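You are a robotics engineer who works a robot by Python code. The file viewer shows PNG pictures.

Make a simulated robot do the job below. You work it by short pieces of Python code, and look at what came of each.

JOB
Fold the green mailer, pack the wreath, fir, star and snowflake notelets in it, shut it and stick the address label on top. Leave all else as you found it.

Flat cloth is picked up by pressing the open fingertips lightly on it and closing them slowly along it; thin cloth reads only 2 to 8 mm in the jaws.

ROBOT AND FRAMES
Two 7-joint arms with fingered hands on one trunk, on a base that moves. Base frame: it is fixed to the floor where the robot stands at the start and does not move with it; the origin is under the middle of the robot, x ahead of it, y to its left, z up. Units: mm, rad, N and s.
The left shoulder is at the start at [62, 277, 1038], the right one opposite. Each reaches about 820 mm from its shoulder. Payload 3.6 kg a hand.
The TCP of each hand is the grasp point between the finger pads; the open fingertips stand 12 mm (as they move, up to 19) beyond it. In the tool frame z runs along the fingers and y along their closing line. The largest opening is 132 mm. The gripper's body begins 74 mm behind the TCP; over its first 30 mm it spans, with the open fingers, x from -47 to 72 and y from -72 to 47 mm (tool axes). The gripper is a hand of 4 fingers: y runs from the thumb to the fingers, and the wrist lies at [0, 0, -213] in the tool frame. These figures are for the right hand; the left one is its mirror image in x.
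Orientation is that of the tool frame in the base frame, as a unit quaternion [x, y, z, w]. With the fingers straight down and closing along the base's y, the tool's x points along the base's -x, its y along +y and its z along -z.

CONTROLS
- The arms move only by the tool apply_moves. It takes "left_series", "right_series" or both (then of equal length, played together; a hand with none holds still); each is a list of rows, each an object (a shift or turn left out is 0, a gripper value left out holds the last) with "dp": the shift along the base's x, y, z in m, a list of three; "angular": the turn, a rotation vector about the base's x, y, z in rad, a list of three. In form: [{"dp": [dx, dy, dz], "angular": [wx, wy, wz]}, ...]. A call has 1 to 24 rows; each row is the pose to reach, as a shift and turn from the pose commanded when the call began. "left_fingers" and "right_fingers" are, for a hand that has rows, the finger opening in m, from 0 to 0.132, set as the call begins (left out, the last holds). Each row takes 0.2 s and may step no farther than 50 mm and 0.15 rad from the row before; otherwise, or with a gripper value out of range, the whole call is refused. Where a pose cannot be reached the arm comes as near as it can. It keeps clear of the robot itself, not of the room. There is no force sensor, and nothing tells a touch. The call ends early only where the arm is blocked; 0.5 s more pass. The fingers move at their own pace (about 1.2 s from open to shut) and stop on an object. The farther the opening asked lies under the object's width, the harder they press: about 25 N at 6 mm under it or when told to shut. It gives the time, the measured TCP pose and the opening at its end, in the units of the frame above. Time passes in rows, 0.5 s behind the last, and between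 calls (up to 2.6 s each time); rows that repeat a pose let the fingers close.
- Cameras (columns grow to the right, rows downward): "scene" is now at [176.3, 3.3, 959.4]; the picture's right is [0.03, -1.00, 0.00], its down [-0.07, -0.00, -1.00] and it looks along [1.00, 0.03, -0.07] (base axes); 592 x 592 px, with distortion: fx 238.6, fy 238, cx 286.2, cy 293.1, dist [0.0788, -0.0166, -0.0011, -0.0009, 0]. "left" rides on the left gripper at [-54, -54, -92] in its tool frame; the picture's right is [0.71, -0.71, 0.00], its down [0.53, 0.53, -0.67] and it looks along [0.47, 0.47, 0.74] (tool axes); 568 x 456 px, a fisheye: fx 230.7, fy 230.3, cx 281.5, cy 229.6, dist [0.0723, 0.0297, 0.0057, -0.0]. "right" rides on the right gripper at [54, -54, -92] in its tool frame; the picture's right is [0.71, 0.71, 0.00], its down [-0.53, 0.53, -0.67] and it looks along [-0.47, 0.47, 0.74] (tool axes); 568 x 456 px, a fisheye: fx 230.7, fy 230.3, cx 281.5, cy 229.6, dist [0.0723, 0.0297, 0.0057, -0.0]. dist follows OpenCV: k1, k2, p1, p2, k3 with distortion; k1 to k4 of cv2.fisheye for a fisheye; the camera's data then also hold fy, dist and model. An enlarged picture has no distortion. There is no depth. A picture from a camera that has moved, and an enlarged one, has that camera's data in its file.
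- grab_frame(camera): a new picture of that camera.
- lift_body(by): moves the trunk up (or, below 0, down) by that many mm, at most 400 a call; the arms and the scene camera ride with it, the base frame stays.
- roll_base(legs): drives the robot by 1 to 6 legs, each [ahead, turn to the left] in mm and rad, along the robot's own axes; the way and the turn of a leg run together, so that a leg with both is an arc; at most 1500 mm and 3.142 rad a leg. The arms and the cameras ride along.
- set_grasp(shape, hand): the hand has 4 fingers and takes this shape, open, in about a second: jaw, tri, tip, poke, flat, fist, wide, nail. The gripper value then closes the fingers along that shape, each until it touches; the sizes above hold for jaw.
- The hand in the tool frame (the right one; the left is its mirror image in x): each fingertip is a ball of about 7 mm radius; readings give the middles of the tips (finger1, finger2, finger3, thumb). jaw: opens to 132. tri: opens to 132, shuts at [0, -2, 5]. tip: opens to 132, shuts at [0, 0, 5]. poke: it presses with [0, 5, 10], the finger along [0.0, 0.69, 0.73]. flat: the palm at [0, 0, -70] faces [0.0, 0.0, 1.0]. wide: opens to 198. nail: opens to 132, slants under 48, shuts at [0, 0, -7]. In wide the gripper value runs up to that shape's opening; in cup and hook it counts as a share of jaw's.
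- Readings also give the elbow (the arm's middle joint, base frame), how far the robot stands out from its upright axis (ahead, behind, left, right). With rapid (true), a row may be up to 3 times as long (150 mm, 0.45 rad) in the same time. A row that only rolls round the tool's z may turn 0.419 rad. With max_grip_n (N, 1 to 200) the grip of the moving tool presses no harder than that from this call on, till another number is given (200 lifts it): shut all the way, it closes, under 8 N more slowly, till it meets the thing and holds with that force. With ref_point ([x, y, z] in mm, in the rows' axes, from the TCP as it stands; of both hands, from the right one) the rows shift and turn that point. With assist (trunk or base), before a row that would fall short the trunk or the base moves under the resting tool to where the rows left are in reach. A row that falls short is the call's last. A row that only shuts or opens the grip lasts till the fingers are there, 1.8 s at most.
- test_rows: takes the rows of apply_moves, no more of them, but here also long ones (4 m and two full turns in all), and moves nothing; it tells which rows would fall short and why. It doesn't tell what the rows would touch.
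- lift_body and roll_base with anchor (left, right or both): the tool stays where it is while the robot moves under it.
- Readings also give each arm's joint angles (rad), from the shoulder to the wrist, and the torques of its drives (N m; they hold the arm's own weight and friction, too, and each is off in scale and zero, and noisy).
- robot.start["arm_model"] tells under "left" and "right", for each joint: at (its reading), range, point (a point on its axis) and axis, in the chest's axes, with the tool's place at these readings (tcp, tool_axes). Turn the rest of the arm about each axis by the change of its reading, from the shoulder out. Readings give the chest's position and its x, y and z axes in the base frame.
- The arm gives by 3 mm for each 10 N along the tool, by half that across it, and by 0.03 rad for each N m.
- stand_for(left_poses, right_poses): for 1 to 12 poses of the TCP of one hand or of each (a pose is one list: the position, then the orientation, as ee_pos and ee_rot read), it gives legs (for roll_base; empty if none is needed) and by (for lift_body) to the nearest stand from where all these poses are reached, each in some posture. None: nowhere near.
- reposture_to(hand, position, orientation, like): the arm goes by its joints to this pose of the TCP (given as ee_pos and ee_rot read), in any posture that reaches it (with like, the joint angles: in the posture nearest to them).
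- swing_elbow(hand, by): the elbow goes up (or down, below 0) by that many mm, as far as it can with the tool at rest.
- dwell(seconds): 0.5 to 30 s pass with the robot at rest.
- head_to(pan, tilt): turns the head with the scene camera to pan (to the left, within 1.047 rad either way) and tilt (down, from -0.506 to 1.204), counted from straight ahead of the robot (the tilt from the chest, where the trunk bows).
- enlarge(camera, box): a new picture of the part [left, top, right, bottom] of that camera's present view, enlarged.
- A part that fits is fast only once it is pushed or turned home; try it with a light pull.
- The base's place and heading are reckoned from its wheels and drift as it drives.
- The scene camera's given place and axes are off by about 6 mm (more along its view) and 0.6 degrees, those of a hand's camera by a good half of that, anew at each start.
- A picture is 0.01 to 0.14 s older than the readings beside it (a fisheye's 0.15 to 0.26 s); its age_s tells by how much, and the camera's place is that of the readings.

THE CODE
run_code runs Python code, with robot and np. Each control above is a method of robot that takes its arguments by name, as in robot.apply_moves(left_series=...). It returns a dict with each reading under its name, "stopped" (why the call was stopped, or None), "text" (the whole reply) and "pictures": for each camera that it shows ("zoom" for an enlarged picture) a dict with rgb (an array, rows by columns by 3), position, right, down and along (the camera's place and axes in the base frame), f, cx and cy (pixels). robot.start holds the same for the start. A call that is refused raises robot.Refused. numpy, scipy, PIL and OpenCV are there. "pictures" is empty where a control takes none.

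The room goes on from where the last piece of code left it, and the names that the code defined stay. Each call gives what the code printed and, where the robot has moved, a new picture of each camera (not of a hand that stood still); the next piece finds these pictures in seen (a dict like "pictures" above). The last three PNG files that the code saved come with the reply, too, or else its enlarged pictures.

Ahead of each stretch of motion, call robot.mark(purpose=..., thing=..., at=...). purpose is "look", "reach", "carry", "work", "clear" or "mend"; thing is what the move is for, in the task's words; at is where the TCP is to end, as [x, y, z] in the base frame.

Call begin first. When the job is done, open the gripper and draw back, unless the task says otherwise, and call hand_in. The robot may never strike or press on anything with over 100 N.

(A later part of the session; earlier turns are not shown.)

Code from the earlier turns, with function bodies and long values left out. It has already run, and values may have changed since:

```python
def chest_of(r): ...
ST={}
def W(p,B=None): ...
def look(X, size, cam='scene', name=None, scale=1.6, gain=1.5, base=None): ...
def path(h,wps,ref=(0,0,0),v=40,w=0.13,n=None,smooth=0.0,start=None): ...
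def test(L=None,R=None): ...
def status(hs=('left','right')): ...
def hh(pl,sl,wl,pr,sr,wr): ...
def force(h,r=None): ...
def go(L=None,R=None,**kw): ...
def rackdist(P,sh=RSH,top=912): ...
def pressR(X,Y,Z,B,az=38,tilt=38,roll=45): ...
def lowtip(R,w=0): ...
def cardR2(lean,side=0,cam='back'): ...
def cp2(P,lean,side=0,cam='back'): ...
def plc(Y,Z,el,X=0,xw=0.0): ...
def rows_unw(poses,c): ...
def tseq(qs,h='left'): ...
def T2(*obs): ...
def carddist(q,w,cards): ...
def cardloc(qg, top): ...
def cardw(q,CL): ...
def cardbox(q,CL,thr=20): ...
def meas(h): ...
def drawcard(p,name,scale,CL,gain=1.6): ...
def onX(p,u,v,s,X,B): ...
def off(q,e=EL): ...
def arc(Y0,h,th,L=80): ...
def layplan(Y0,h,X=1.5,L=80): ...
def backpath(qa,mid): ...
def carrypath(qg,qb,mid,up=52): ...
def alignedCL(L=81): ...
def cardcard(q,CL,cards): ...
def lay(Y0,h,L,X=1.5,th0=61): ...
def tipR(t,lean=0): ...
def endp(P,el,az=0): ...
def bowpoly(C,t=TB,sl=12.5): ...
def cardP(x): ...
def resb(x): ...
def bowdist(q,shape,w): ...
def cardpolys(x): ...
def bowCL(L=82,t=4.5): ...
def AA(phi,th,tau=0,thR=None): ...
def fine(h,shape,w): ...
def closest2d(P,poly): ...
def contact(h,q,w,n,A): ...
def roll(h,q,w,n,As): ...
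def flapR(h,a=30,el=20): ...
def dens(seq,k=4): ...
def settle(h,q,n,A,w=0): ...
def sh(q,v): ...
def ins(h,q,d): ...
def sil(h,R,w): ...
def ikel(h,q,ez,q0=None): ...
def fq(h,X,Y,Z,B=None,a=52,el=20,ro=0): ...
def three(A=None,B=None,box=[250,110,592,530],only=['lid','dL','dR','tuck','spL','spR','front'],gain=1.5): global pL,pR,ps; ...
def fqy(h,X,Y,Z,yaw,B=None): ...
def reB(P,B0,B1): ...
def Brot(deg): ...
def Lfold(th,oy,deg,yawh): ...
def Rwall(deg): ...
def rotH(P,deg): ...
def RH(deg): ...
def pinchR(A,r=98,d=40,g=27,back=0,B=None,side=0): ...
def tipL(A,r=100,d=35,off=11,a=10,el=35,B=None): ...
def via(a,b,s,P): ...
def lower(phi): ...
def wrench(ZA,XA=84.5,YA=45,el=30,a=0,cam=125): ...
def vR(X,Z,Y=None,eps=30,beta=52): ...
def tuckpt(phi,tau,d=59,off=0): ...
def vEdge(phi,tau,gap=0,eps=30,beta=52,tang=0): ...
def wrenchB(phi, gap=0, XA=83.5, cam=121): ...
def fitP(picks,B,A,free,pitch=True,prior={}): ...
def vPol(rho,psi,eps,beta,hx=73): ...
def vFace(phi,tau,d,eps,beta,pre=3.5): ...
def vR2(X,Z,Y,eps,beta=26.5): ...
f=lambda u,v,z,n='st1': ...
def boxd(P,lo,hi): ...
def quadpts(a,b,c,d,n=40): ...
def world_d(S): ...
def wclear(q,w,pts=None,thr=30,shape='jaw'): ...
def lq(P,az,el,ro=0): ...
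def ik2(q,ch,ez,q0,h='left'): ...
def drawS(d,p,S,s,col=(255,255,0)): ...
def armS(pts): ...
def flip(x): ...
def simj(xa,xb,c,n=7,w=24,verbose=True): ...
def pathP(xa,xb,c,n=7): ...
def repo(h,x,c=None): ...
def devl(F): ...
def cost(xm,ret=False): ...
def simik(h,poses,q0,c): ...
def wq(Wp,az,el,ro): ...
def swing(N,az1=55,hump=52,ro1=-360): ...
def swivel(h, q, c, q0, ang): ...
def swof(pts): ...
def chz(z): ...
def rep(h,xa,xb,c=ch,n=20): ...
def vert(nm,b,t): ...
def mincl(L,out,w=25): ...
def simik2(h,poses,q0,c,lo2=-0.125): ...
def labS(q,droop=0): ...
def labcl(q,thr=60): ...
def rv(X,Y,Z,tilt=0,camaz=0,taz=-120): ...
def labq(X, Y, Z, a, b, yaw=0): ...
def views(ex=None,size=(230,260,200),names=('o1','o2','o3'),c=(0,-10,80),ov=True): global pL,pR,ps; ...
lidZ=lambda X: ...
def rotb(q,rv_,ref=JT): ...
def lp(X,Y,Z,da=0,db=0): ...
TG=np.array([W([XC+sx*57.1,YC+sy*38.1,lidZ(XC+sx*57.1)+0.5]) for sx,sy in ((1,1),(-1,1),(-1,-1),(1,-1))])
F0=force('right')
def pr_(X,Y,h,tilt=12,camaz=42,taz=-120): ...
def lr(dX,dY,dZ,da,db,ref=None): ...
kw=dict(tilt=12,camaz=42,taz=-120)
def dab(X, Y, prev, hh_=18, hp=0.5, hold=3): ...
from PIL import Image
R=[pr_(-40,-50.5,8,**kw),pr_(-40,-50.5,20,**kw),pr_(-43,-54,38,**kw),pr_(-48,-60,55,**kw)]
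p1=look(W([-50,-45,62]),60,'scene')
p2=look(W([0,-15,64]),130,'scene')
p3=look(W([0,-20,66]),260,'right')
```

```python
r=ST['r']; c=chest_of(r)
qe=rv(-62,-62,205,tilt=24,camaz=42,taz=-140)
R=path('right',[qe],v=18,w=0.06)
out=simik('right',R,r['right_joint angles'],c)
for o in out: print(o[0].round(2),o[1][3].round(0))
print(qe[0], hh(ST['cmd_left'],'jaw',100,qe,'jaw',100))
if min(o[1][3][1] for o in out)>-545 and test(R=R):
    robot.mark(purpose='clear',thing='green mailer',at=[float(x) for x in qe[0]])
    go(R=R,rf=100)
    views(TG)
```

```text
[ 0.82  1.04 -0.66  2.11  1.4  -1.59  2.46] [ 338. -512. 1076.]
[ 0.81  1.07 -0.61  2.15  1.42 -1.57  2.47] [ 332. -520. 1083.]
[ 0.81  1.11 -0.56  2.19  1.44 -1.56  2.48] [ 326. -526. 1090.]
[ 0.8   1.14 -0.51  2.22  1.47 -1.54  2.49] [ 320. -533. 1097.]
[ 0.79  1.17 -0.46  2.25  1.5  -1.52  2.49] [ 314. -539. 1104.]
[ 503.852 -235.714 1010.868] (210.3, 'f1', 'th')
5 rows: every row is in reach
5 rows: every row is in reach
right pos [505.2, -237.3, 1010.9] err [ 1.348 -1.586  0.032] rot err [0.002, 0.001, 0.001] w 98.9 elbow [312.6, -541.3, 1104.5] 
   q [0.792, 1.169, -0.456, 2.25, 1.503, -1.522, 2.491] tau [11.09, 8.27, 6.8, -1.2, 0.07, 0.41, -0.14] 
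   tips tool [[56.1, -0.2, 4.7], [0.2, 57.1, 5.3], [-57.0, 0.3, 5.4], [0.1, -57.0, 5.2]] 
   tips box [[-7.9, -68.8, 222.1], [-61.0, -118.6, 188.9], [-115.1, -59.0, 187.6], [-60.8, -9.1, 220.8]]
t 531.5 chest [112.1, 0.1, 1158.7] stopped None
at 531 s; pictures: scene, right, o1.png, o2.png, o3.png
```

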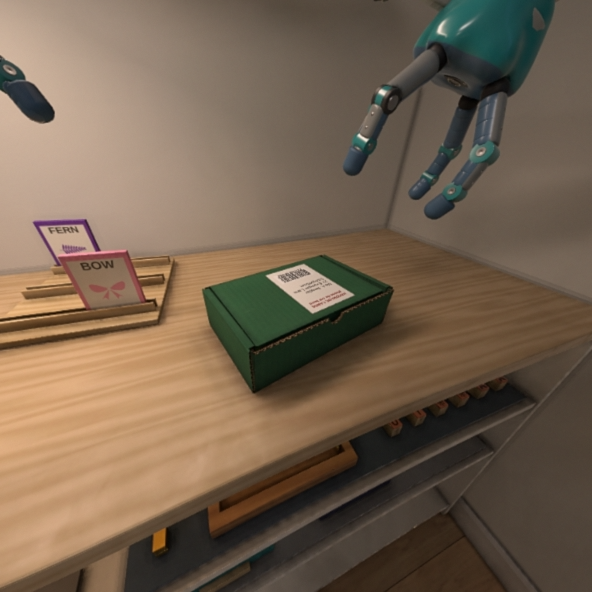

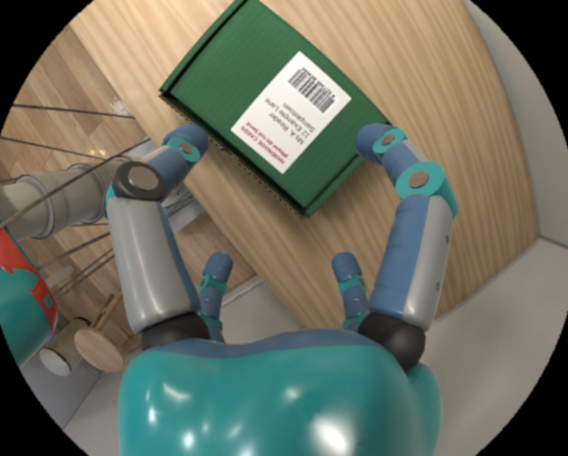

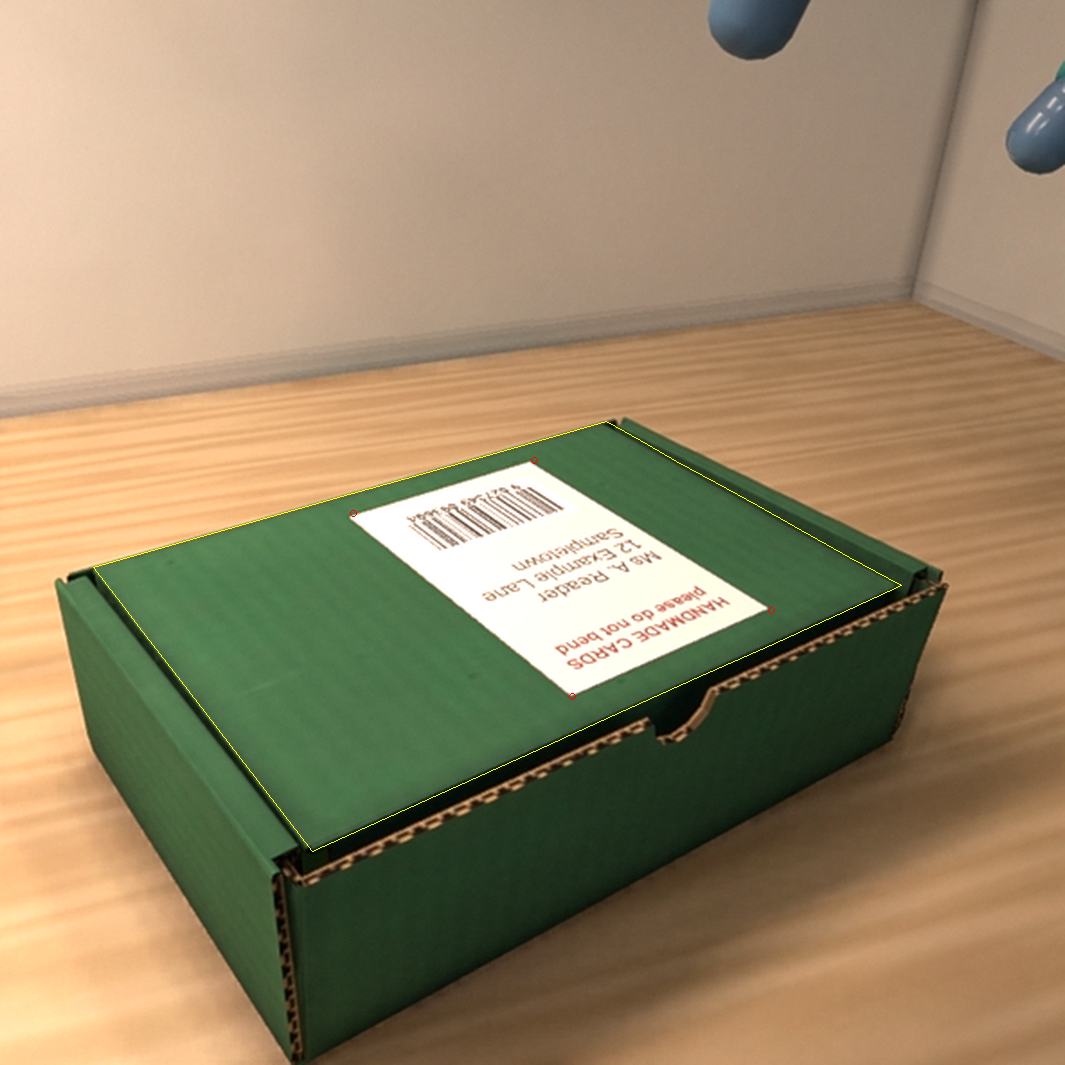

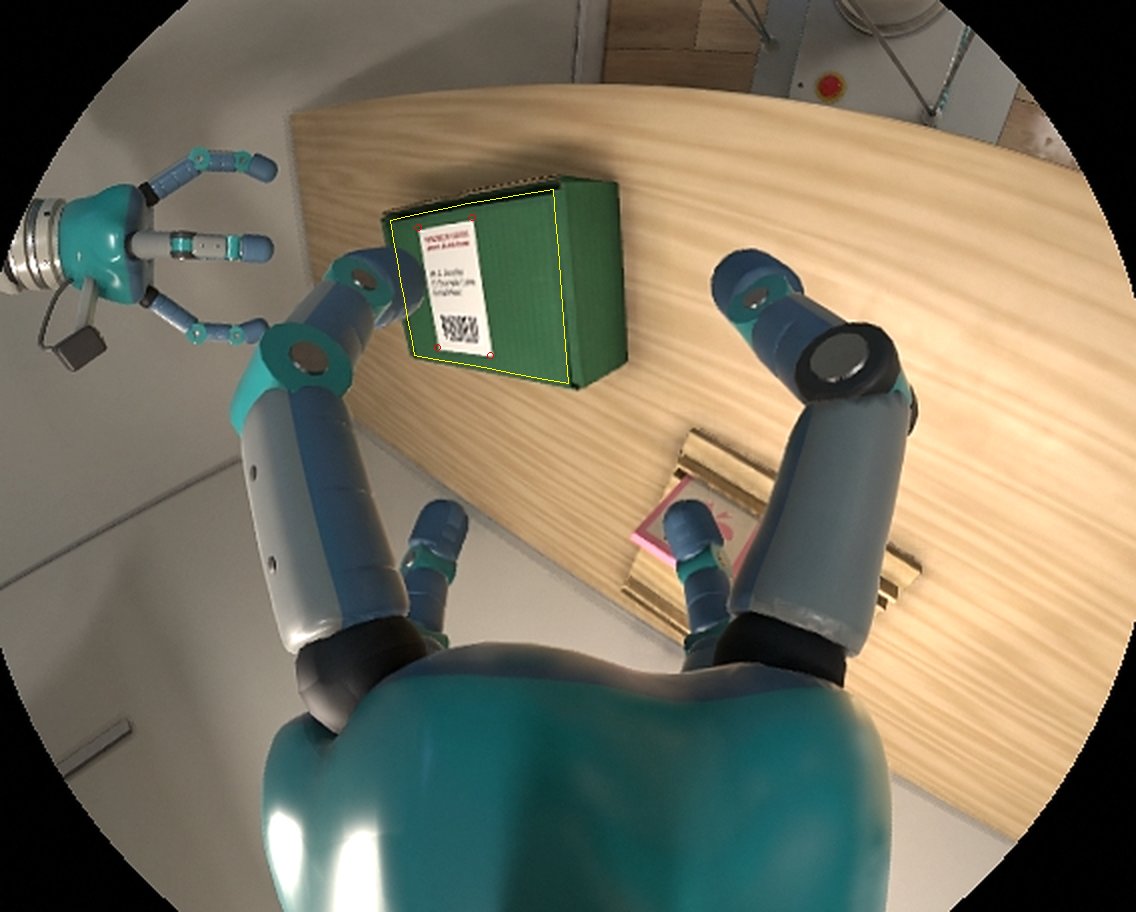

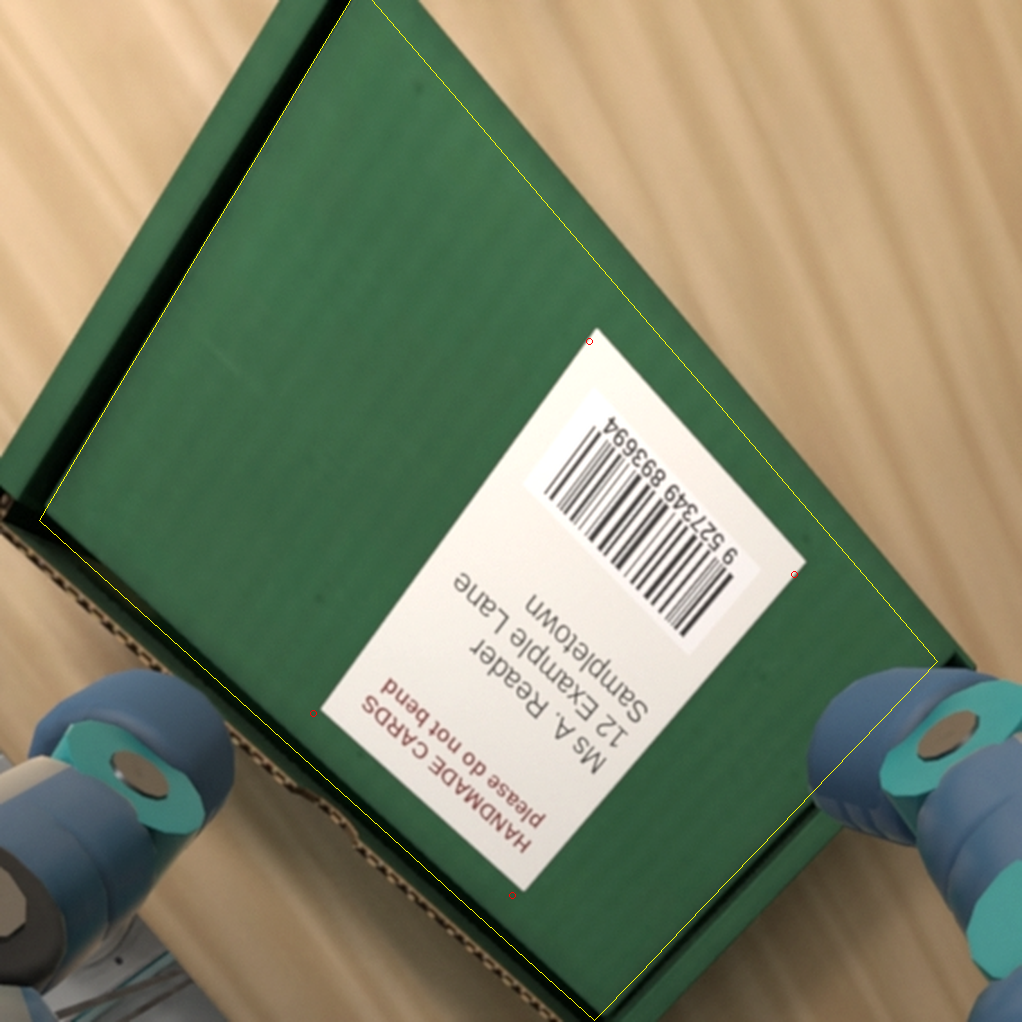

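```python
robot.mark(purpose='look',thing='green mailer',at=[float(x) for x in ST['cmd_right'][0]])
ST['r']=robot.head_to(pan=0.15,tilt=0.45)
ST['r']=robot.dwell(seconds=6)
p0=robot.grab_frame(camera='scene')['pictures']['scene']
p2=look(W([0,-15,64]),130,'scene')
s0=robot.start['pictures']['scene']['rgb']
im=np.concatenate([np.asarray(Image.fromarray(np.clip(np.asarray(x,float)*1.4,0,255).astype(np.uint8)).resize((950,950),Image.LANCZOS)) for x in (s0,p0['rgb'])],1)
Image.fromarray(im).save('o1.png')
Image.fromarray(np.clip(p2['rgb'].astype(float)*1.1,0,255).astype(np.uint8)).resize((1100,1100),Image.LANCZOS).save('o2.png')
p3=look(np.array([720,300,860.]),300,'scene')
Image.fromarray(np.clip(p3['rgb'].astype(float)*1.3,0,255).astype(np.uint8)).resize((1100,1100),Image.LANCZOS).save('o3.png')
```

```text
at 539 s; pictures: scene, o1.png, o2.png, o3.png
```

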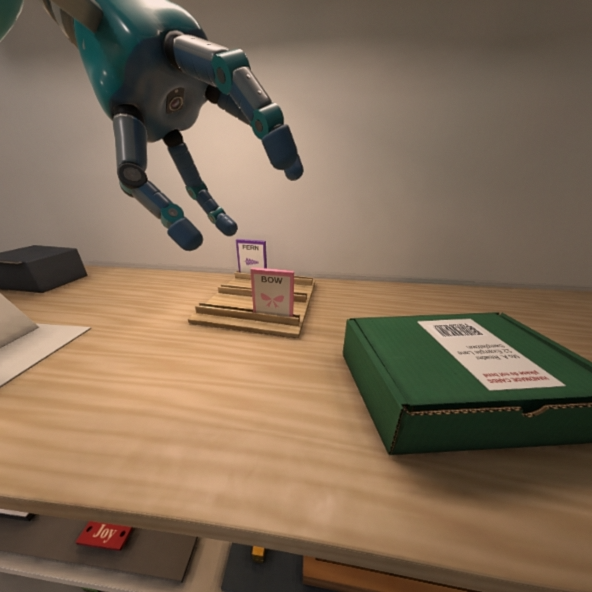

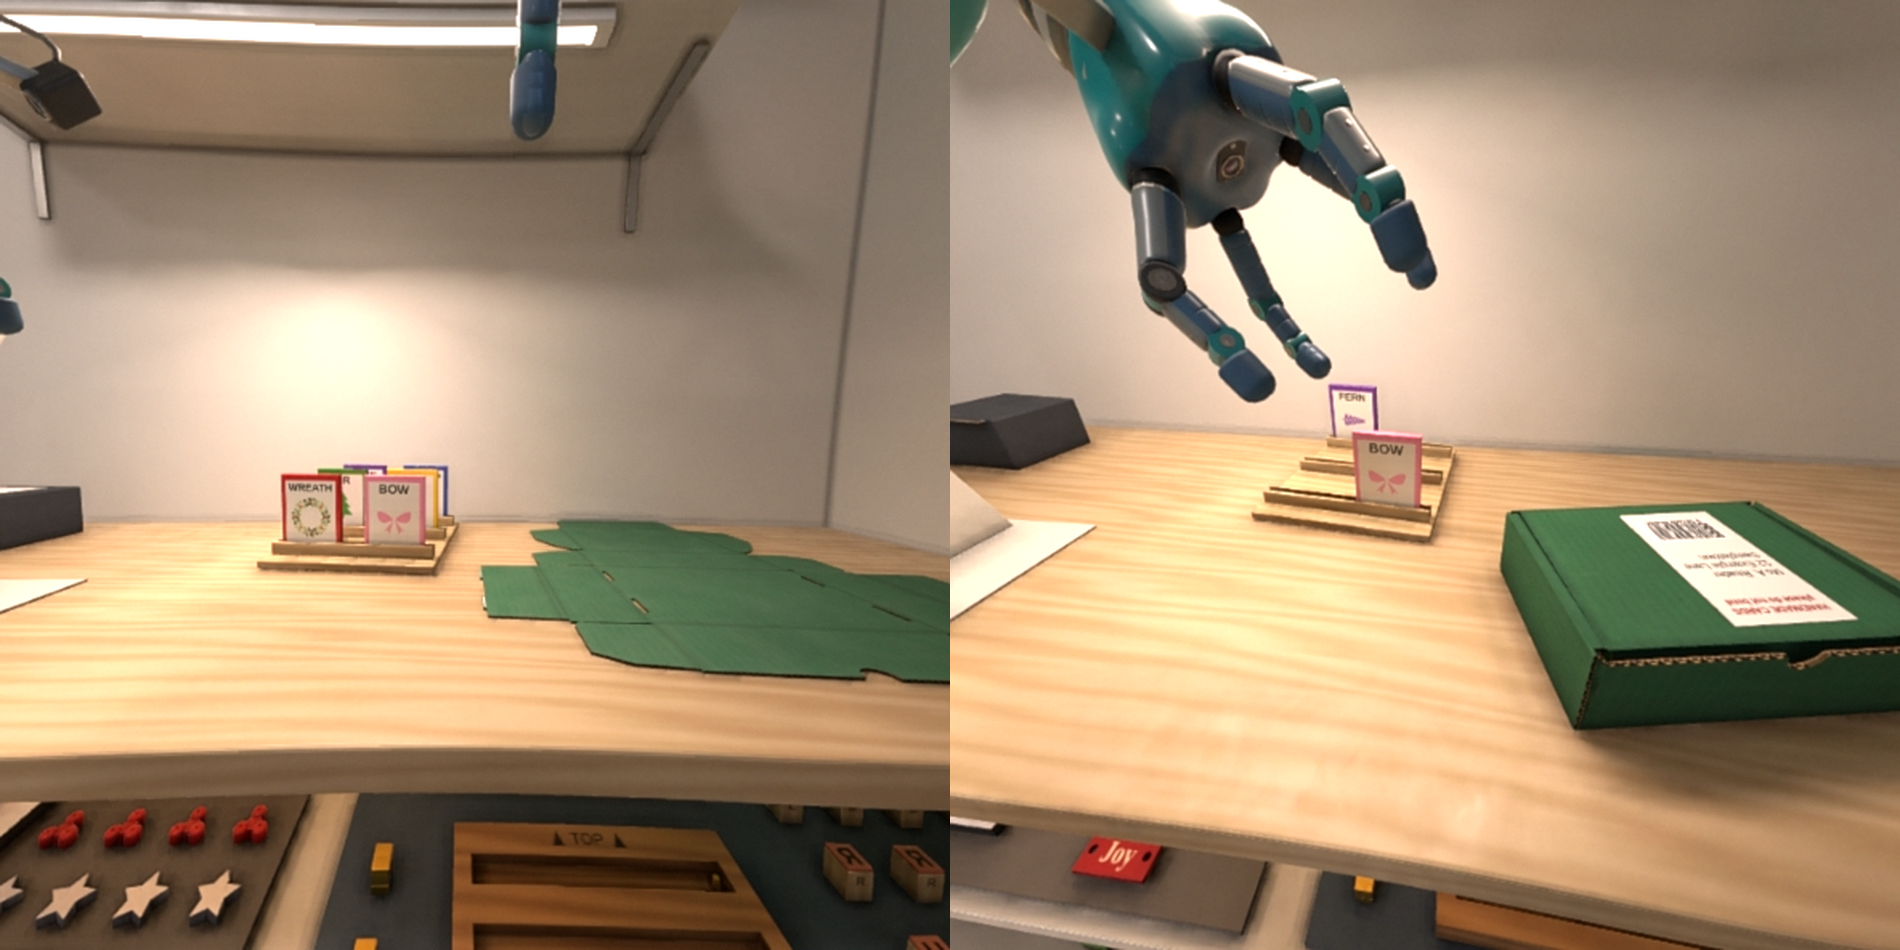

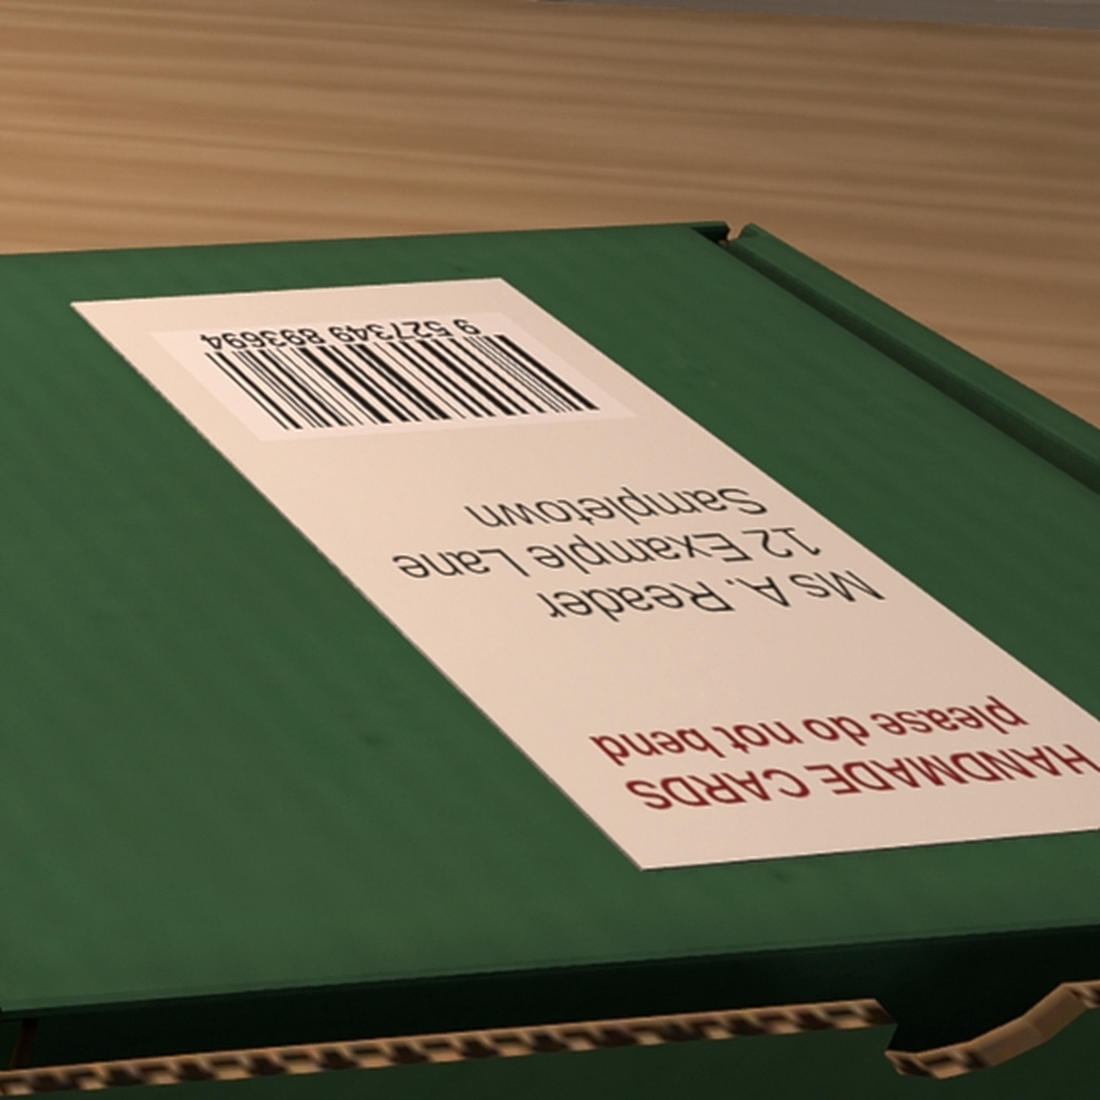

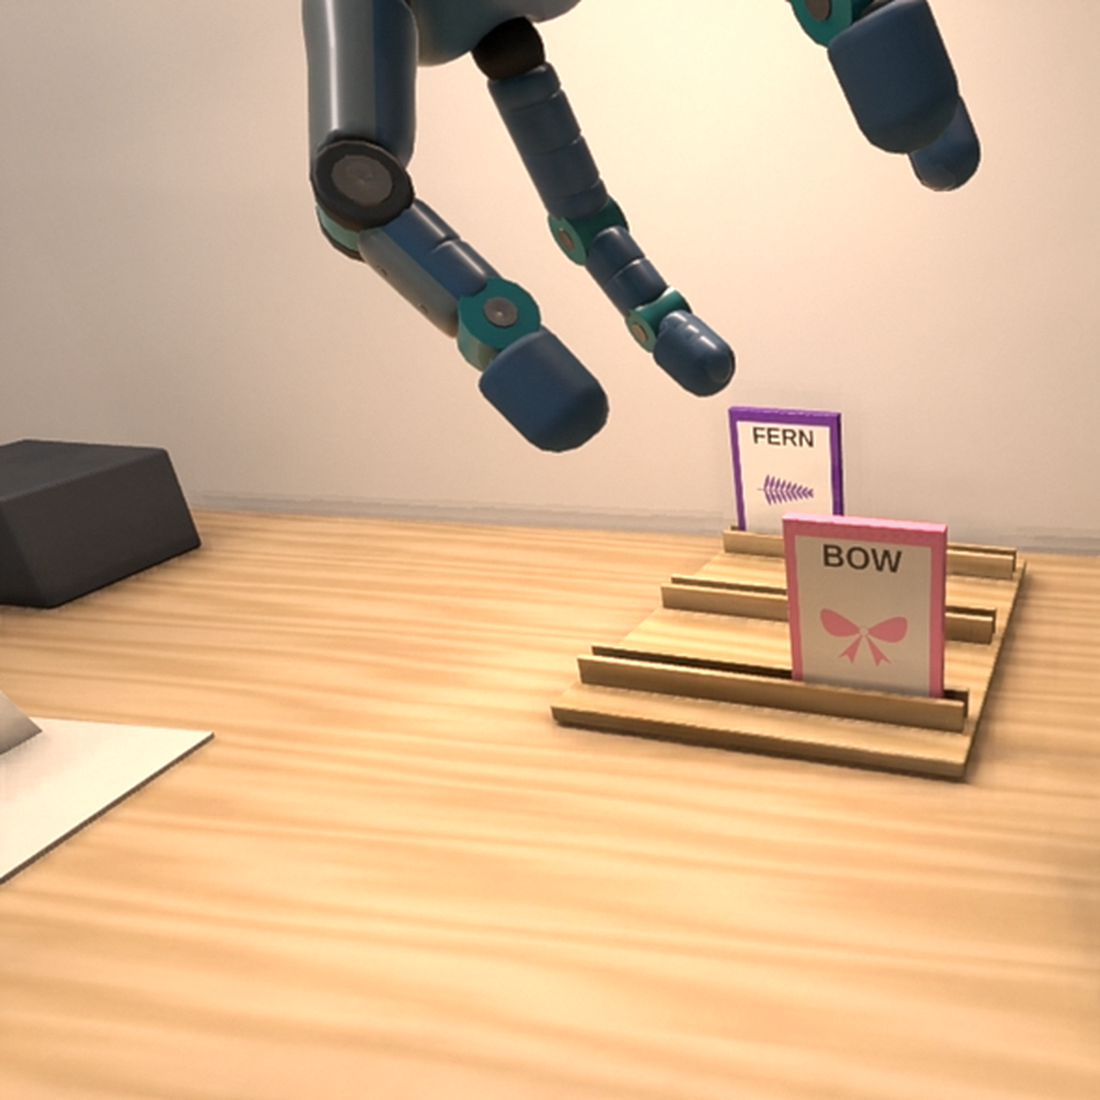

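```python
p1=look(W([-50,-45,62]),70,'scene'); p2=look(W([4,-19,64]),110,'left'); p3=look(W([4,-19,64]),150,'right')
for n,p in zip(('o1','o2','o3'),(p1,p2,p3)):
    Image.fromarray(np.clip(p['rgb'].astype(float)*1.05,0,255).astype(np.uint8)).resize((1000,1000),Image.LANCZOS).save(n+'.png')
status()
```

```text
left pos [493.8, 77.6, 1035.6] err [-1.2  2.6  0.6] rot err [-0.008, 0.002, 0.001] w 97.6 elbow [393.3, 417.4, 1035.6] 
   q [0.913, 0.651, -0.461, 2.037, 1.564, -1.592, 0.599] tau [12.87, 3.59, 2.62, 0.97, 0.08, 0.3, 0.03] 
   tips tool [[-56.1, 0.5, 6.1], [-0.4, 55.9, 5.7], [56.4, 0.1, 5.0], [0.0, -55.7, 6.7]] 
   tips box [[-39.0, 216.0, 258.2], [37.6, 200.4, 250.9], [46.5, 262.5, 201.8], [-31.2, 277.3, 208.4]]
right pos [505.2, -237.5, 1010.5] err [ 1.348 -1.786 -0.368] rot err [0.002, 0.001, 0.001] w 99.2 elbow [312.6, -541.3, 1104.5] 
   q [0.792, 1.169, -0.456, 2.248, 1.503, -1.522, 2.491] tau [11.74, 7.84, 6.56, -1.18, -0.03, 0.33, -0.09] 
   tips tool [[56.1, -0.2, 4.7], [0.2, 57.1, 5.3], [-57.0, 0.3, 5.4], [0.1, -57.0, 5.2]] 
   tips box [[-7.9, -69.0, 221.7], [-61.0, -118.8, 188.5], [-115.2, -59.1, 187.2], [-60.8, -9.3, 220.4]]
t 538.8 chest [112.0, 0.0, 1158.7] stopped None
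at 539 s; pictures: o1.png, o2.png, o3.png
```

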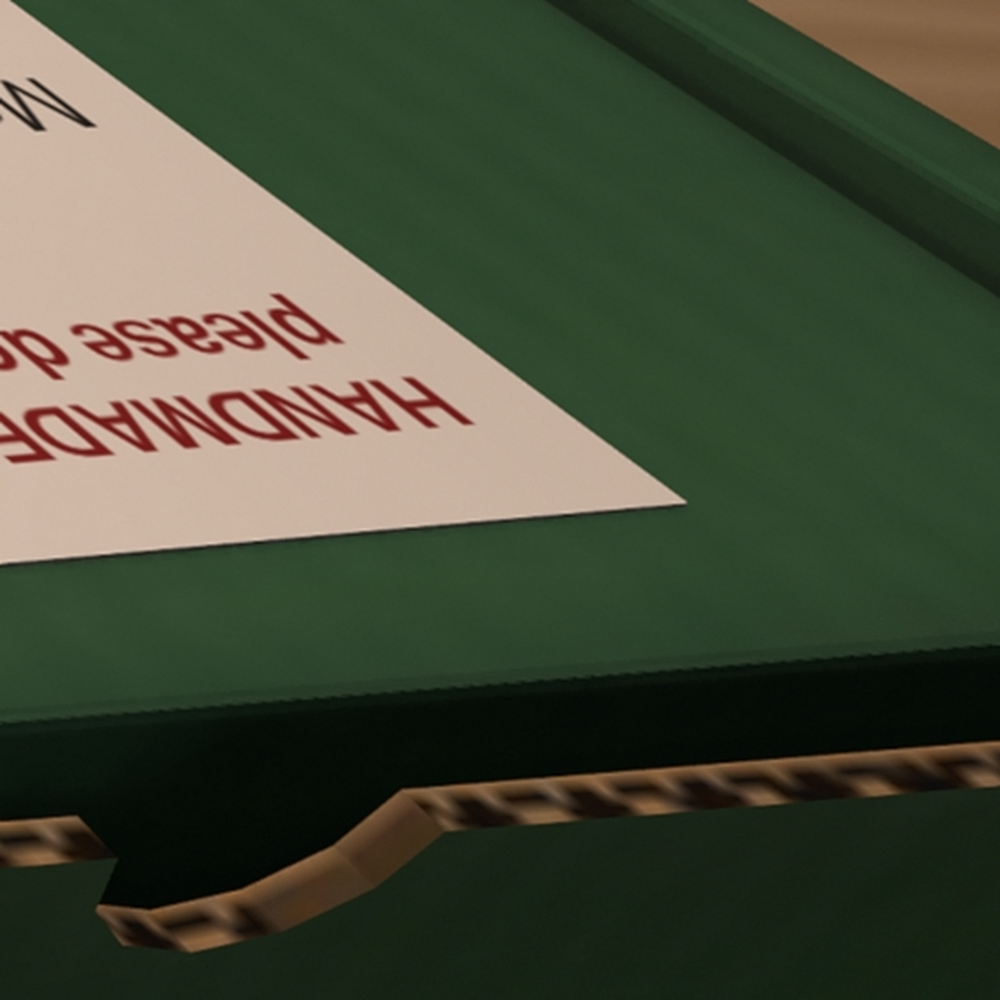

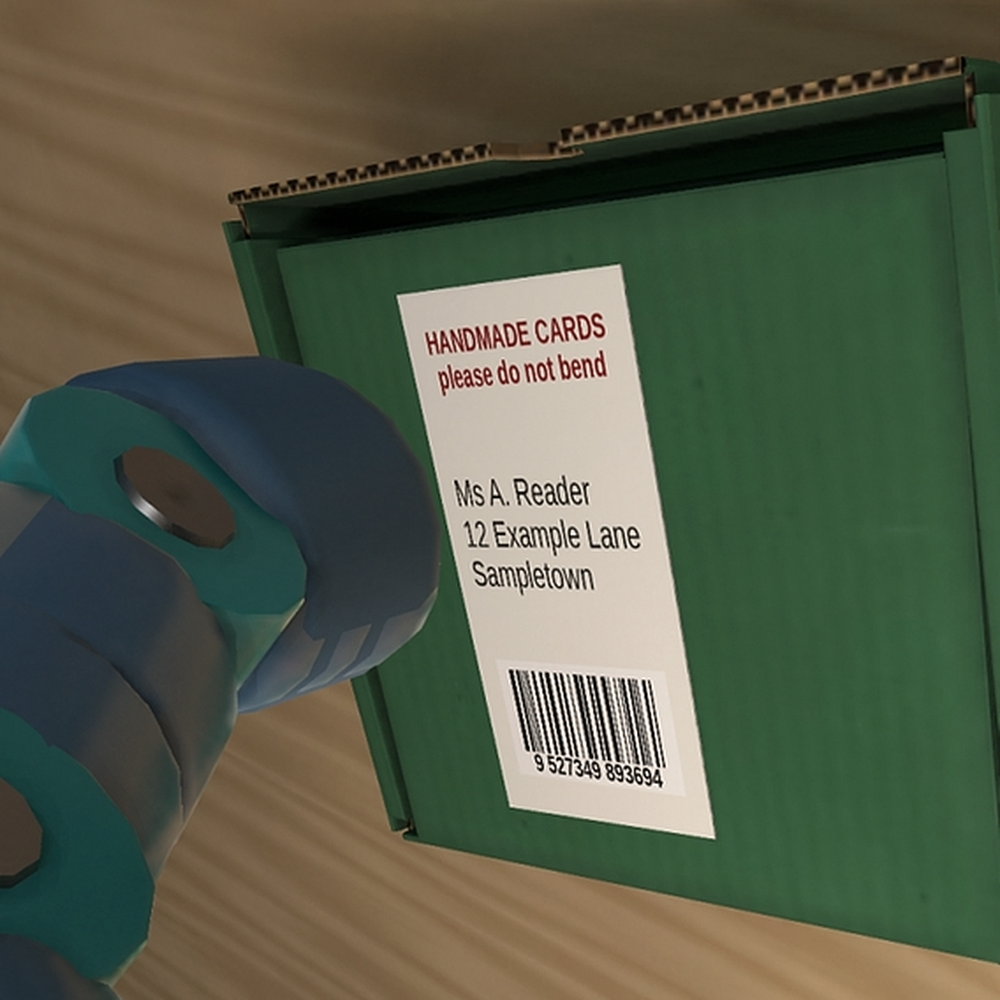

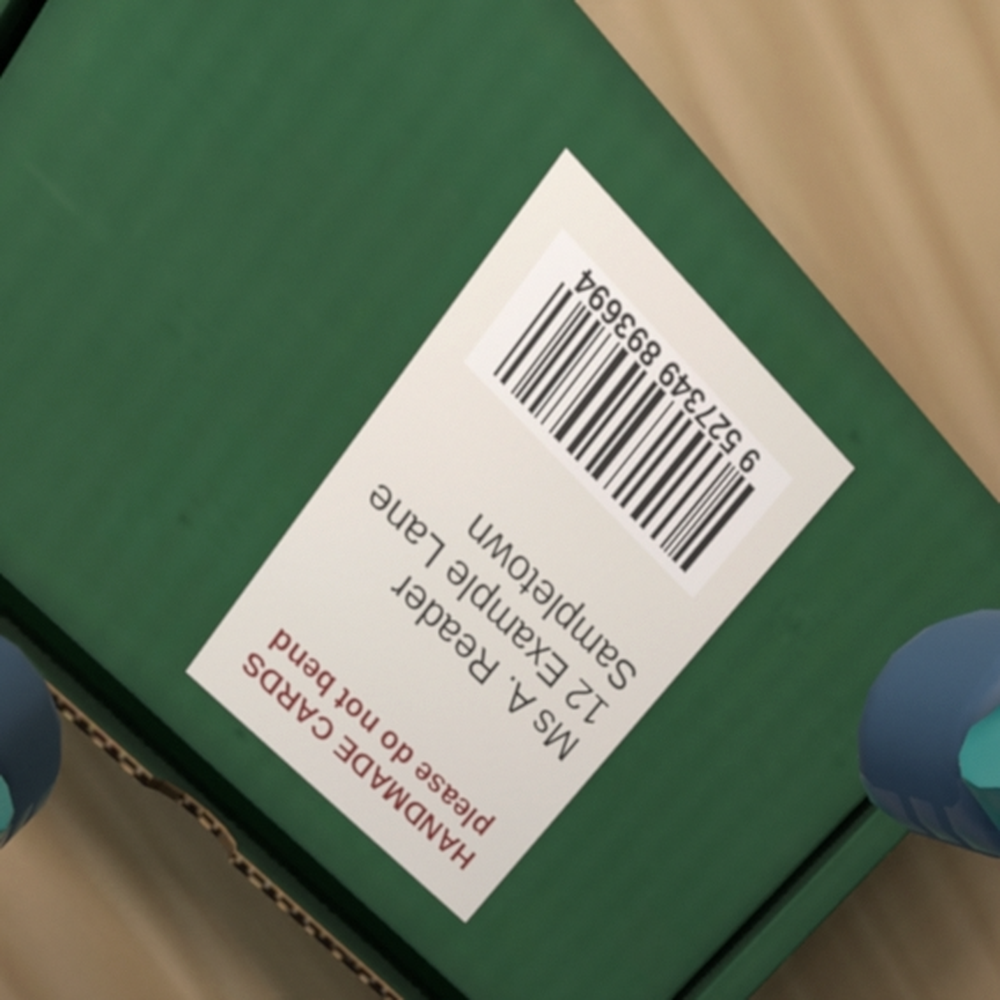

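Request:
hand_in()

```text
Handed in.
```

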